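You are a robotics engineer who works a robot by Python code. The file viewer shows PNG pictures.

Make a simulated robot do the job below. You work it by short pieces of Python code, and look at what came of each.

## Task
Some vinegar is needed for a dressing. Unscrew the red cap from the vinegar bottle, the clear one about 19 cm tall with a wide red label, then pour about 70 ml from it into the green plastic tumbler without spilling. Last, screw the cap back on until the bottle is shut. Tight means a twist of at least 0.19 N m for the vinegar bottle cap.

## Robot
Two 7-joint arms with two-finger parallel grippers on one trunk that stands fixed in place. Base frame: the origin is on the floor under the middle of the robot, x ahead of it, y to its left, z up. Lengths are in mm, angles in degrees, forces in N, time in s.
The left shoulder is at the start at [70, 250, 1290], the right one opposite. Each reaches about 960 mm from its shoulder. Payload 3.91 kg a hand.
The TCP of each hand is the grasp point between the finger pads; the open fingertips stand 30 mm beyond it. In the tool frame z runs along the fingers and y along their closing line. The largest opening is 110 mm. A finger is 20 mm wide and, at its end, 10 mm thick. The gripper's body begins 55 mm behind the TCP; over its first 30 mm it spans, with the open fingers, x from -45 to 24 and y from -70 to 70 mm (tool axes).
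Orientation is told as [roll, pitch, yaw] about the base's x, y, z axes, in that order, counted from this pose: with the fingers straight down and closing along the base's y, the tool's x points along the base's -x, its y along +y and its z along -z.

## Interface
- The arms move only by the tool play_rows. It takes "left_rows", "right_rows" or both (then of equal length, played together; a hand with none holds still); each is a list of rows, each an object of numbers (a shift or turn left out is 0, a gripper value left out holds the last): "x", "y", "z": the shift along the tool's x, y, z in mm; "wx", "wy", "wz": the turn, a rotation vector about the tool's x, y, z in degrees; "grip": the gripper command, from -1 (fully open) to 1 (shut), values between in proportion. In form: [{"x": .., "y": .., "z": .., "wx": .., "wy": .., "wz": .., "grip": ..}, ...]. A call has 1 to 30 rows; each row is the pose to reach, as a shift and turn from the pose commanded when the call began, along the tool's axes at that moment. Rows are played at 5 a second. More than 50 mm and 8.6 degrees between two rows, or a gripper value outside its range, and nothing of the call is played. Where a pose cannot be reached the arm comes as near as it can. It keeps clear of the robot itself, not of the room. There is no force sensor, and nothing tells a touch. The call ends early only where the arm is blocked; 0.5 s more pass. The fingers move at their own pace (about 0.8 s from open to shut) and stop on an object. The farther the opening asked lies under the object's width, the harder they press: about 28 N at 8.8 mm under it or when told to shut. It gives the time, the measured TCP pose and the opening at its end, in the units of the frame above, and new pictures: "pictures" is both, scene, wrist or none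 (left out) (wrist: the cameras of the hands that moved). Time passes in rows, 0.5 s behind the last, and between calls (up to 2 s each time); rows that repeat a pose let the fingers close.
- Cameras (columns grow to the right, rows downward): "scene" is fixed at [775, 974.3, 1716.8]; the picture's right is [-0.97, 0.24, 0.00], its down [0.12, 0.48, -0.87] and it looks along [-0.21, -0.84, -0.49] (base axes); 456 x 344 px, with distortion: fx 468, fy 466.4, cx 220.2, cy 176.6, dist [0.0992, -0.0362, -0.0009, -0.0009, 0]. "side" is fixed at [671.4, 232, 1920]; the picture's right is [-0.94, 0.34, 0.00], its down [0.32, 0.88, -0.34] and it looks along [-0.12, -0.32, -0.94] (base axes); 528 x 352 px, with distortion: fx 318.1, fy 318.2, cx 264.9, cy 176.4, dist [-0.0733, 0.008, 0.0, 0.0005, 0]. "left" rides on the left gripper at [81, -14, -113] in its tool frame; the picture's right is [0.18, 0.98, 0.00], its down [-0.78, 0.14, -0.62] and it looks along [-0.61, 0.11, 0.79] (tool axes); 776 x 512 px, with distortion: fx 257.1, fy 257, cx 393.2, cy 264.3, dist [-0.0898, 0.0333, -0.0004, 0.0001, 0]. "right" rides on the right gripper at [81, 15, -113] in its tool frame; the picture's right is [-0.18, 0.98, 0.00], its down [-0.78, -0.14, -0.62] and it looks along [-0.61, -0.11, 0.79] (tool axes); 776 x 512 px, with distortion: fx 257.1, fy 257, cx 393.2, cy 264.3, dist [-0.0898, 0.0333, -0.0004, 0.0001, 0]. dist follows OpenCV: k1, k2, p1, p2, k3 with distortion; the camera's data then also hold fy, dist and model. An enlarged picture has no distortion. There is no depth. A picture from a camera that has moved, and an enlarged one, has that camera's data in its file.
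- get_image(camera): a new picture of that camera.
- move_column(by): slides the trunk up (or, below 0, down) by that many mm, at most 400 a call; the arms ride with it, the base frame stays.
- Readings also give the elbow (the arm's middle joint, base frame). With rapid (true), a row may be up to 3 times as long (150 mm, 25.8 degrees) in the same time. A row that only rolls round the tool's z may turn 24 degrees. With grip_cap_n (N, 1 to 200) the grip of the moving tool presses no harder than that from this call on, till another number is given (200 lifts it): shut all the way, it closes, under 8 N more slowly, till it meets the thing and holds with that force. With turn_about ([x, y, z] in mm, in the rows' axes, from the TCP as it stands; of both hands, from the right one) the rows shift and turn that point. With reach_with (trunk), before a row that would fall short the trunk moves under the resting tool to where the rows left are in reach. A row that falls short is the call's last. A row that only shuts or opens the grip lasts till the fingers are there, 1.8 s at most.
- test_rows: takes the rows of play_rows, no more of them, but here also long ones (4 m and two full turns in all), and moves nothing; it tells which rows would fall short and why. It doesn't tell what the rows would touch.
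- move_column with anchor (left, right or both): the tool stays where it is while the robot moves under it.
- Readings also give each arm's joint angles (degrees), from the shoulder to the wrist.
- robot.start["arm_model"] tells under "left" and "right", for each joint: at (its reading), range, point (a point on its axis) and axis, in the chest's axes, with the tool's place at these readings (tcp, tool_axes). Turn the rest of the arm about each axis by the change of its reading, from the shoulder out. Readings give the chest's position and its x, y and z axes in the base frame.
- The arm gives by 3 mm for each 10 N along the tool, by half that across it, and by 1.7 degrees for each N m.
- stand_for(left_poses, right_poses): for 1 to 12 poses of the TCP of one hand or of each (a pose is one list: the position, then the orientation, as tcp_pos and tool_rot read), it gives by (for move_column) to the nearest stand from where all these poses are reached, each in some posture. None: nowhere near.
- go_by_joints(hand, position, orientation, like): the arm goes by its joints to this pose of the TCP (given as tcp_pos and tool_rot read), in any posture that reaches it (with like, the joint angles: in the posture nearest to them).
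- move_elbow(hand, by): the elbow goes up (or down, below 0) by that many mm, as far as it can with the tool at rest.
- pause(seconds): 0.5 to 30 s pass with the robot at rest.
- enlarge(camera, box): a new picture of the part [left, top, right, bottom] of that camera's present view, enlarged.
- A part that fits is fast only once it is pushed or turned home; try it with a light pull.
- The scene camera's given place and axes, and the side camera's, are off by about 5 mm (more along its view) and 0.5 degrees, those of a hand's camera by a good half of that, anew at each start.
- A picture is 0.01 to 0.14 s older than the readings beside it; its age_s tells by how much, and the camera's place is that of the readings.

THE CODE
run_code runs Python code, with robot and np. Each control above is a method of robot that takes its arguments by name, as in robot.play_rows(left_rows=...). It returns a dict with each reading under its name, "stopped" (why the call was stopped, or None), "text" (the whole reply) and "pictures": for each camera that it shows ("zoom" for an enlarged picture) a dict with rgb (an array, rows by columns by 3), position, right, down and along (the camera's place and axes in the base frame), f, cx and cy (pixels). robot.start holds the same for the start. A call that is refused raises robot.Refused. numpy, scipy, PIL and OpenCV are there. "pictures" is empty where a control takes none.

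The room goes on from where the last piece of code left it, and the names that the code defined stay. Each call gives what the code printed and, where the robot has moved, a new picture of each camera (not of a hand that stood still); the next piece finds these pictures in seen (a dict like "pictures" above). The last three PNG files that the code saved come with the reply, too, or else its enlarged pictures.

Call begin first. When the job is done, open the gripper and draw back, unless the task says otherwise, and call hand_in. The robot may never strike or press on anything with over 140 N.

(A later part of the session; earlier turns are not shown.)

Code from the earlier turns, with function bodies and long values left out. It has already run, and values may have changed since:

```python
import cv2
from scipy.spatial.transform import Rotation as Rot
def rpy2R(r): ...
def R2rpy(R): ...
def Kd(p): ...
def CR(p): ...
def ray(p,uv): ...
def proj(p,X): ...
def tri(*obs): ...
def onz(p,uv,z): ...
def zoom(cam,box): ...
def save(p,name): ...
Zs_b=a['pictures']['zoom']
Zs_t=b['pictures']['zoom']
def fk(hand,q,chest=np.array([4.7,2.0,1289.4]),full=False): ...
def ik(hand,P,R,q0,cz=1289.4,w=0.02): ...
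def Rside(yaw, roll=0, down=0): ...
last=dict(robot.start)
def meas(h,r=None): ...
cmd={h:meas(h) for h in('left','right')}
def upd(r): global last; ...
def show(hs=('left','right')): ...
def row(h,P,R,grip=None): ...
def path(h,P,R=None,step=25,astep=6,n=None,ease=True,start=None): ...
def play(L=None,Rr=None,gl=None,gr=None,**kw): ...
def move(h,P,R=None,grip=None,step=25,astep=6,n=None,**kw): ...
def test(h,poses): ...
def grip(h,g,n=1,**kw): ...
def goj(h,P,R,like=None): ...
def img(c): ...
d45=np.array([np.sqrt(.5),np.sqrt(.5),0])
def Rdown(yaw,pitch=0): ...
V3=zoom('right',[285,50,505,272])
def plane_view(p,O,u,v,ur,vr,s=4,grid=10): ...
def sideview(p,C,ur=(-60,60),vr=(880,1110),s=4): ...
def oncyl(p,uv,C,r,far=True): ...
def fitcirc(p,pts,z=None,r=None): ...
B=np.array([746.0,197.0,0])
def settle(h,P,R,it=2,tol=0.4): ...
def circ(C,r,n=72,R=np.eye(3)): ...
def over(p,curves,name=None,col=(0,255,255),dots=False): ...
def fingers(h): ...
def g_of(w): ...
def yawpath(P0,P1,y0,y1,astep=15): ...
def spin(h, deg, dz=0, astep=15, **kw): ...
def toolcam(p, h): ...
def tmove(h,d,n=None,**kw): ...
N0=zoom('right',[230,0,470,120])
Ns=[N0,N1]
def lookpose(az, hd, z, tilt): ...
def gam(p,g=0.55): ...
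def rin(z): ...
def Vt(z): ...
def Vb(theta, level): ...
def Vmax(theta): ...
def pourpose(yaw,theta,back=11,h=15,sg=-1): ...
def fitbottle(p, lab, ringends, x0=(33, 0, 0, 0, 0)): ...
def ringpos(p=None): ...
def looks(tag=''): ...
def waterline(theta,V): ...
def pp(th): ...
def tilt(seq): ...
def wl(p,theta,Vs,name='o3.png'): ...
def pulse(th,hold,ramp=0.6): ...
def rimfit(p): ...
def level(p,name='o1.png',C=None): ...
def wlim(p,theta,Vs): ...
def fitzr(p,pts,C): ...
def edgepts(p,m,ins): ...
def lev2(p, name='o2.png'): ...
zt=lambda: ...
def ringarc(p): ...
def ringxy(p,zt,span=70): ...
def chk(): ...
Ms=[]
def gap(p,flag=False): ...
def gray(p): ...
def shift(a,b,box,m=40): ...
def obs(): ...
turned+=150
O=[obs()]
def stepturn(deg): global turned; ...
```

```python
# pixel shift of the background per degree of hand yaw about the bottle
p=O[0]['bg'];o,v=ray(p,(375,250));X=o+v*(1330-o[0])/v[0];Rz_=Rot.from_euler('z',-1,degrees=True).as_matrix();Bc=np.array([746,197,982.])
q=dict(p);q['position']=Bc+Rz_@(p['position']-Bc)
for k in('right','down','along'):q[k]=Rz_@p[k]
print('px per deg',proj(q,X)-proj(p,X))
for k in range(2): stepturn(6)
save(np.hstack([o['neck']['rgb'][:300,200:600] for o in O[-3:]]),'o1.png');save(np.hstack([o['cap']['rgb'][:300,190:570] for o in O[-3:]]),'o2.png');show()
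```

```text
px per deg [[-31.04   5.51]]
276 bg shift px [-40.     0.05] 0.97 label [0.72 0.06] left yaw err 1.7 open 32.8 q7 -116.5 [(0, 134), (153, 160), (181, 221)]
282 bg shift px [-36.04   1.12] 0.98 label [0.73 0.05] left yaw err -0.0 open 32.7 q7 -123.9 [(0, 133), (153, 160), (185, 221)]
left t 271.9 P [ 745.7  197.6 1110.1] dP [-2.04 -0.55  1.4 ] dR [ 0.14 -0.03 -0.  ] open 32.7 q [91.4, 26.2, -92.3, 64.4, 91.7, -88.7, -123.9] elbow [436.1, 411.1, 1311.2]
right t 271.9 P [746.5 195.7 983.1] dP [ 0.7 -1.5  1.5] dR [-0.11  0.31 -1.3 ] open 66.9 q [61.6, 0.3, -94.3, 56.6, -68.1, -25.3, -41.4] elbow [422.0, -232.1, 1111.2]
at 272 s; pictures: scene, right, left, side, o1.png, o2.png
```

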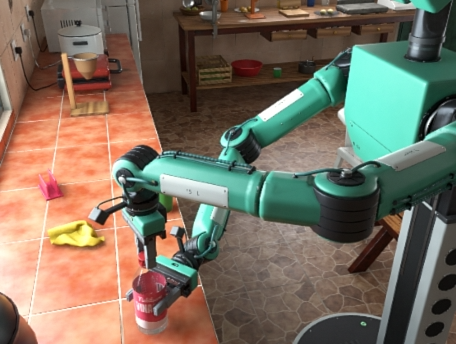

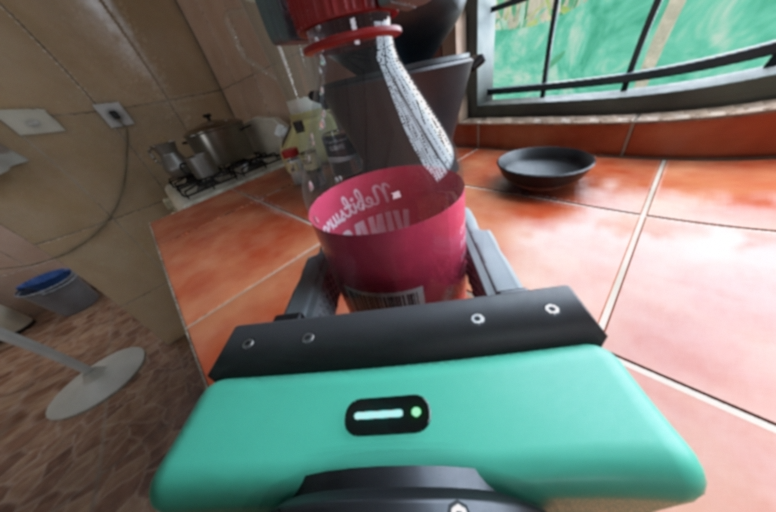

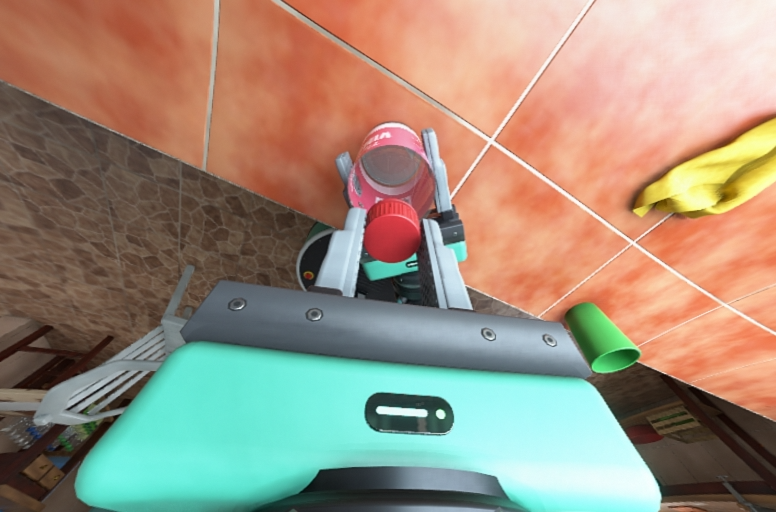

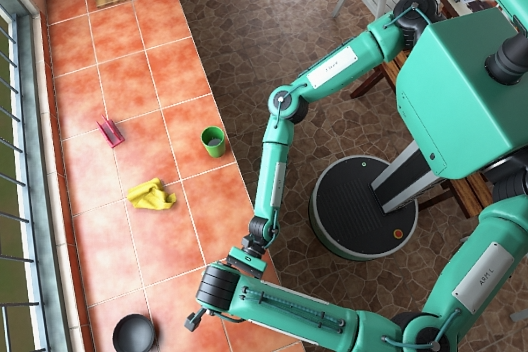

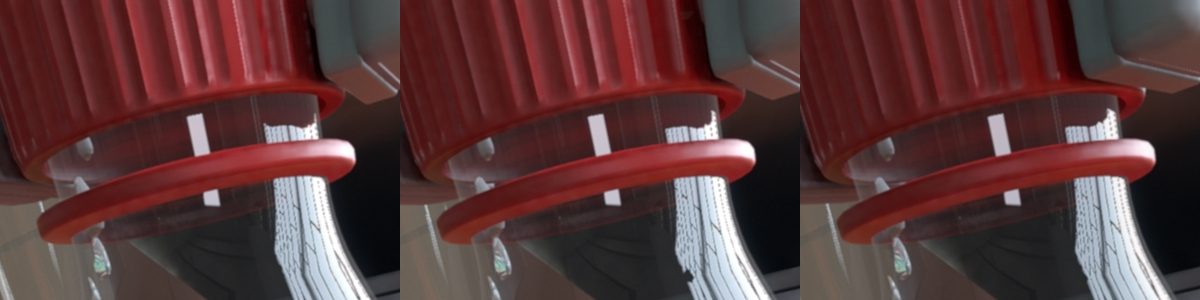

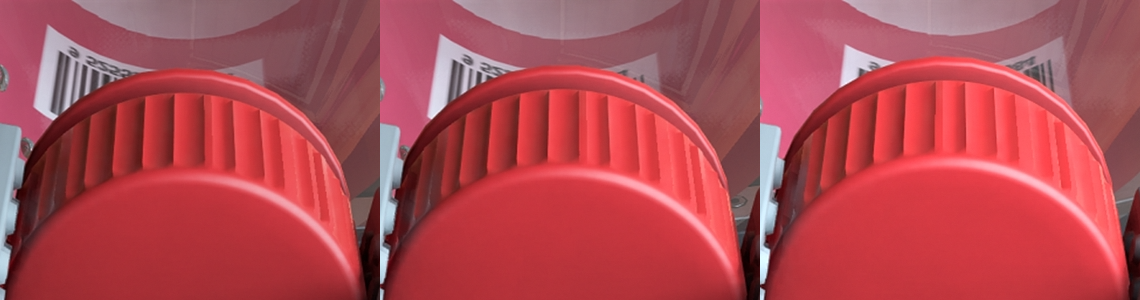

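```python
grip('left',g_of(56),3);show()
o=obs();print(shift(O[0]['bg'],o['bg'],(100,100,650,400)),gap(o['neck']))
tmove('left',[0,0,-70],step=10,grip=g_of(56));move('left',cmd['left'][0]+[0,0,60],grip=-1)
spin('left',160,astep=18);move('left',[560,340,1280],Rdown(0));show()
Nf=zoom('right',[230,0,470,120]);print(gap(Nf))
save(np.hstack([N0['rgb'][:300,150:650],Nf['rgb'][:300,150:650]]),'o1.png')
```

```text
left t 272.8 P [ 745.8  197.7 1110.1] dP [-1.94 -0.45  1.4 ] dR [ 0.1   0.07 -0.1 ] open 55.6 q [91.3, 26.3, -92.2, 64.5, 91.7, -88.7, -123.9] elbow [438.0, 409.3, 1310.6]
right t 272.8 P [746.1 197.1 982.9] dP [ 0.3 -0.1  1.3] dR [-0.04 -0.04  0.  ] open 66.9 q [62.0, 0.4, -94.9, 56.5, -71.0, -24.9, -38.3] elbow [421.2, -230.7, 1113.3]
(array([6.06, 3.85], dtype=float32), 0.99) [(0, 133), (152, 162), (184, 221)]
left t 281.9 P [ 559.9  340.7 1279.4] dP [-0.1  0.7 -0.6] dR [-0.1 -0.4  0.1] open 109.8 q [113.0, 57.7, -94.2, 101.1, 104.8, -102.1, 44.5] elbow [284.4, 578.4, 1386.3]
right t 281.9 P [745.6 197.3 982.9] dP [-0.2  0.1  1.3] dR [-0.04  0.07  0.  ] open 66.8 q [62.1, 0.6, -94.6, 57.0, -70.4, -24.6, -38.8] elbow [423.0, -235.6, 1112.6]
[(0, 133), (151, 162), (183, 221)]
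at 282 s; pictures: scene, right, left, side, o1.png
```

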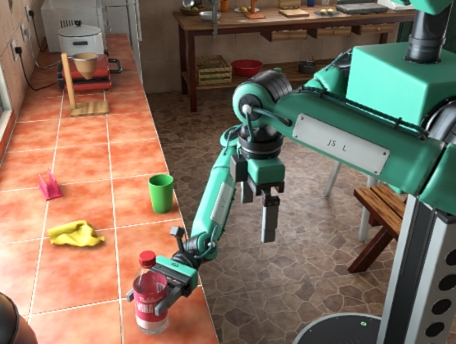

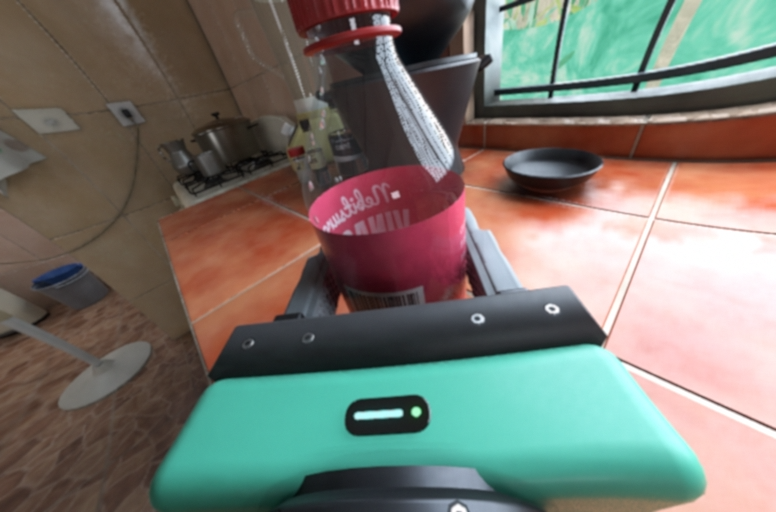

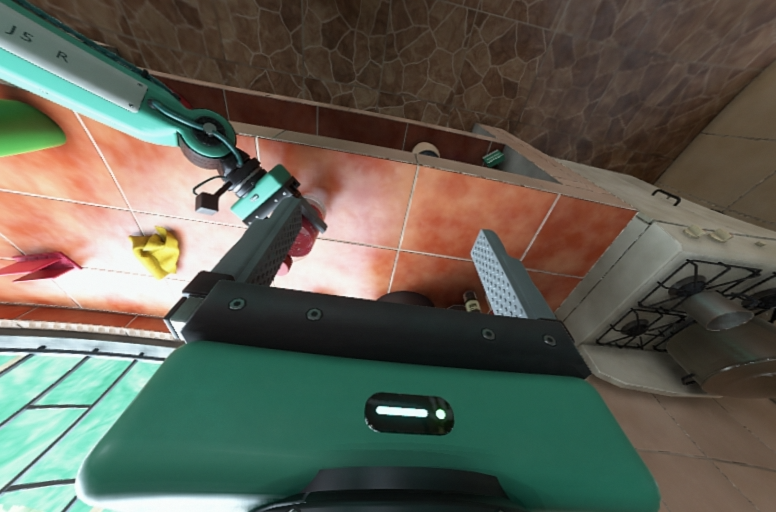

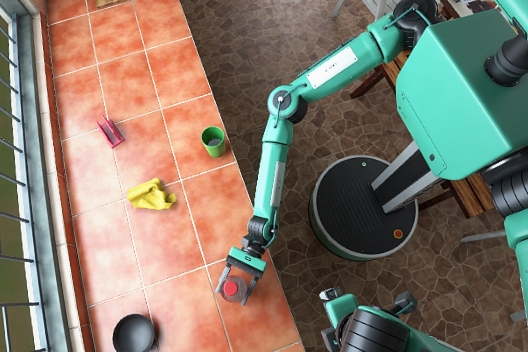

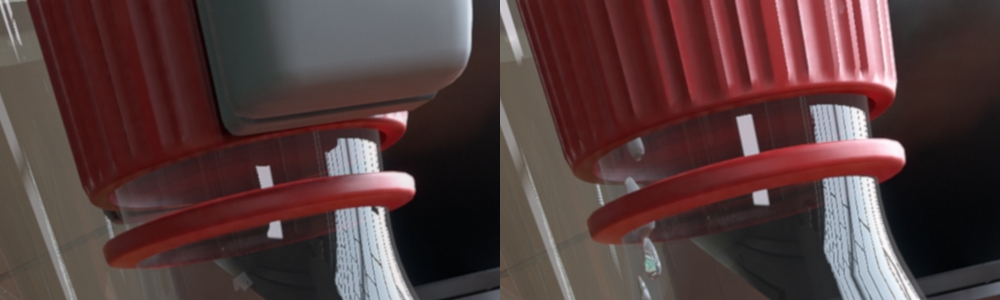

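```python
grip('right',g_of(80),2);grip('right',-1,3)
move('right',cmd['right'][0]-d45*120+[0,0,8],step=14)
move('right',B-d45*170+[0,0,1010],Rside(45));upd(robot.pause(seconds=0.5))
Vf=zoom('right',[285,50,505,272])
move('right',[500,-60,1130],Rside(45));upd(robot.pause(seconds=2));show()
save(np.hstack([sideview(V3,(746,197)),sideview(Vf,(746,197))]),'o1.png')
a=zoom('scene',[110,240,200,344]);b=zoom('scene',[125,160,200,225])
save(np.vstack([np.hstack([Zs_b['rgb'],a['rgb']]),np.hstack([Zs_t['rgb'],b['rgb']])]),'o2.png')
save(zoom('side',[150,95,290,200]),'o3.png')
```

```text
left t 293.7 P [ 559.8  339.7 1280.1] dP [-0.2 -0.3  0.1] dR [-0.1 -0.3  0.1] open 109.8 q [112.9, 57.7, -94.2, 100.9, 104.8, -102.1, 44.4] elbow [283.0, 577.1, 1385.1]
right t 293.7 P [ 499.8  -62.2 1129.8] dP [-0.2 -2.2 -0.2] dR [ 0.1  -0.01  0.1 ] open 109.8 q [70.8, 52.5, -101.9, 133.8, -40.4, -41.3, -73.4] elbow [312.1, -555.0, 1211.6]
at 294 s; pictures: scene, right, side, o1.png, o2.png, o3.png
```

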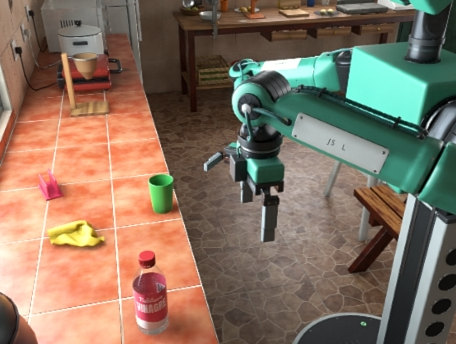

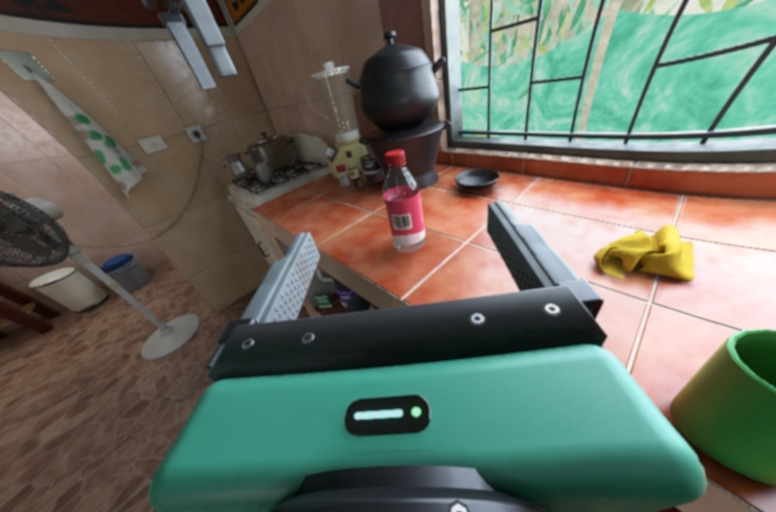

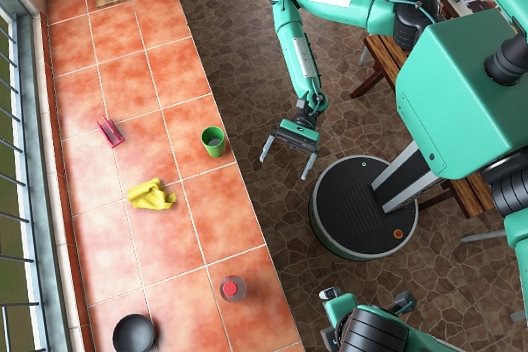

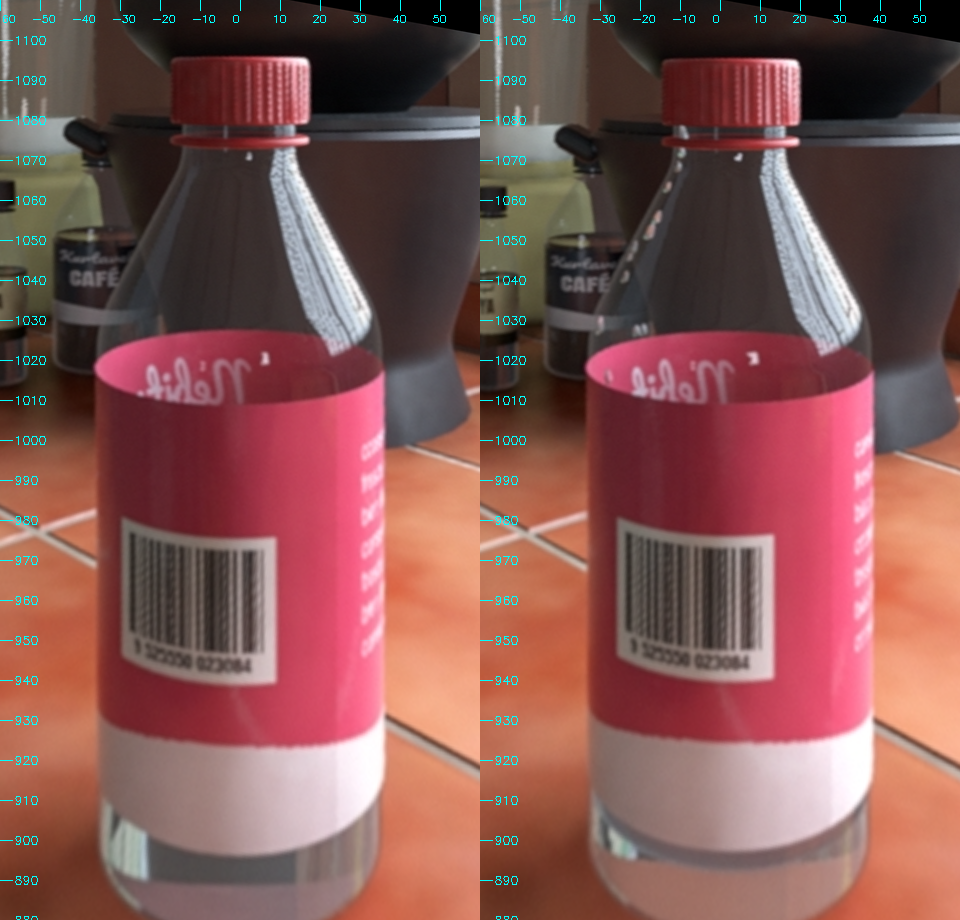

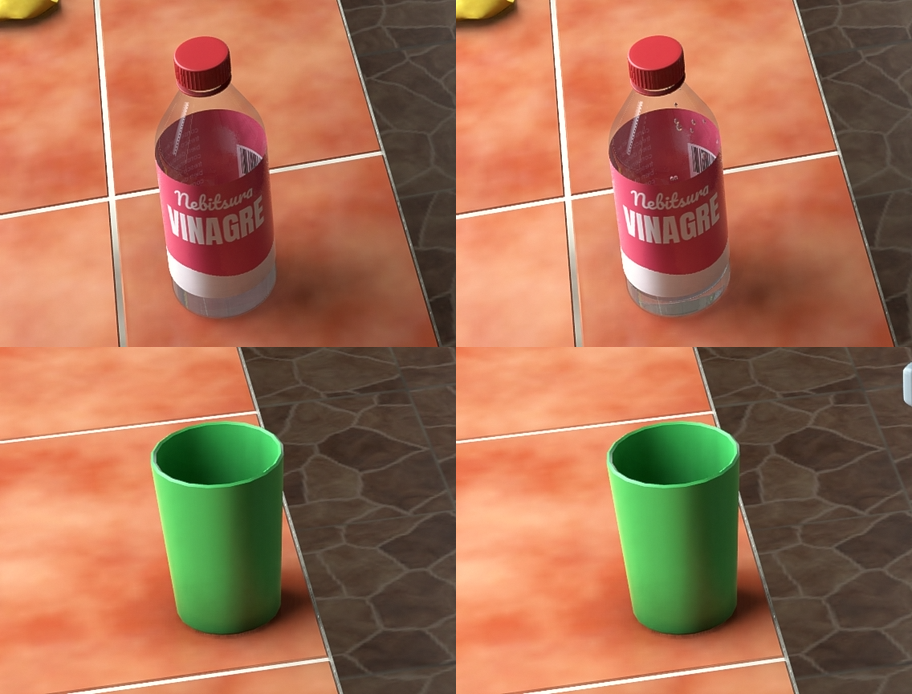

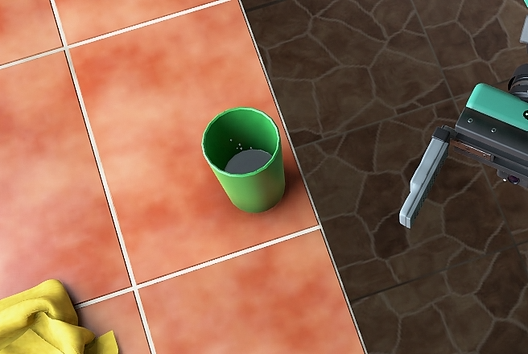

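Request:
hand_in()

```text
Handed in.
```

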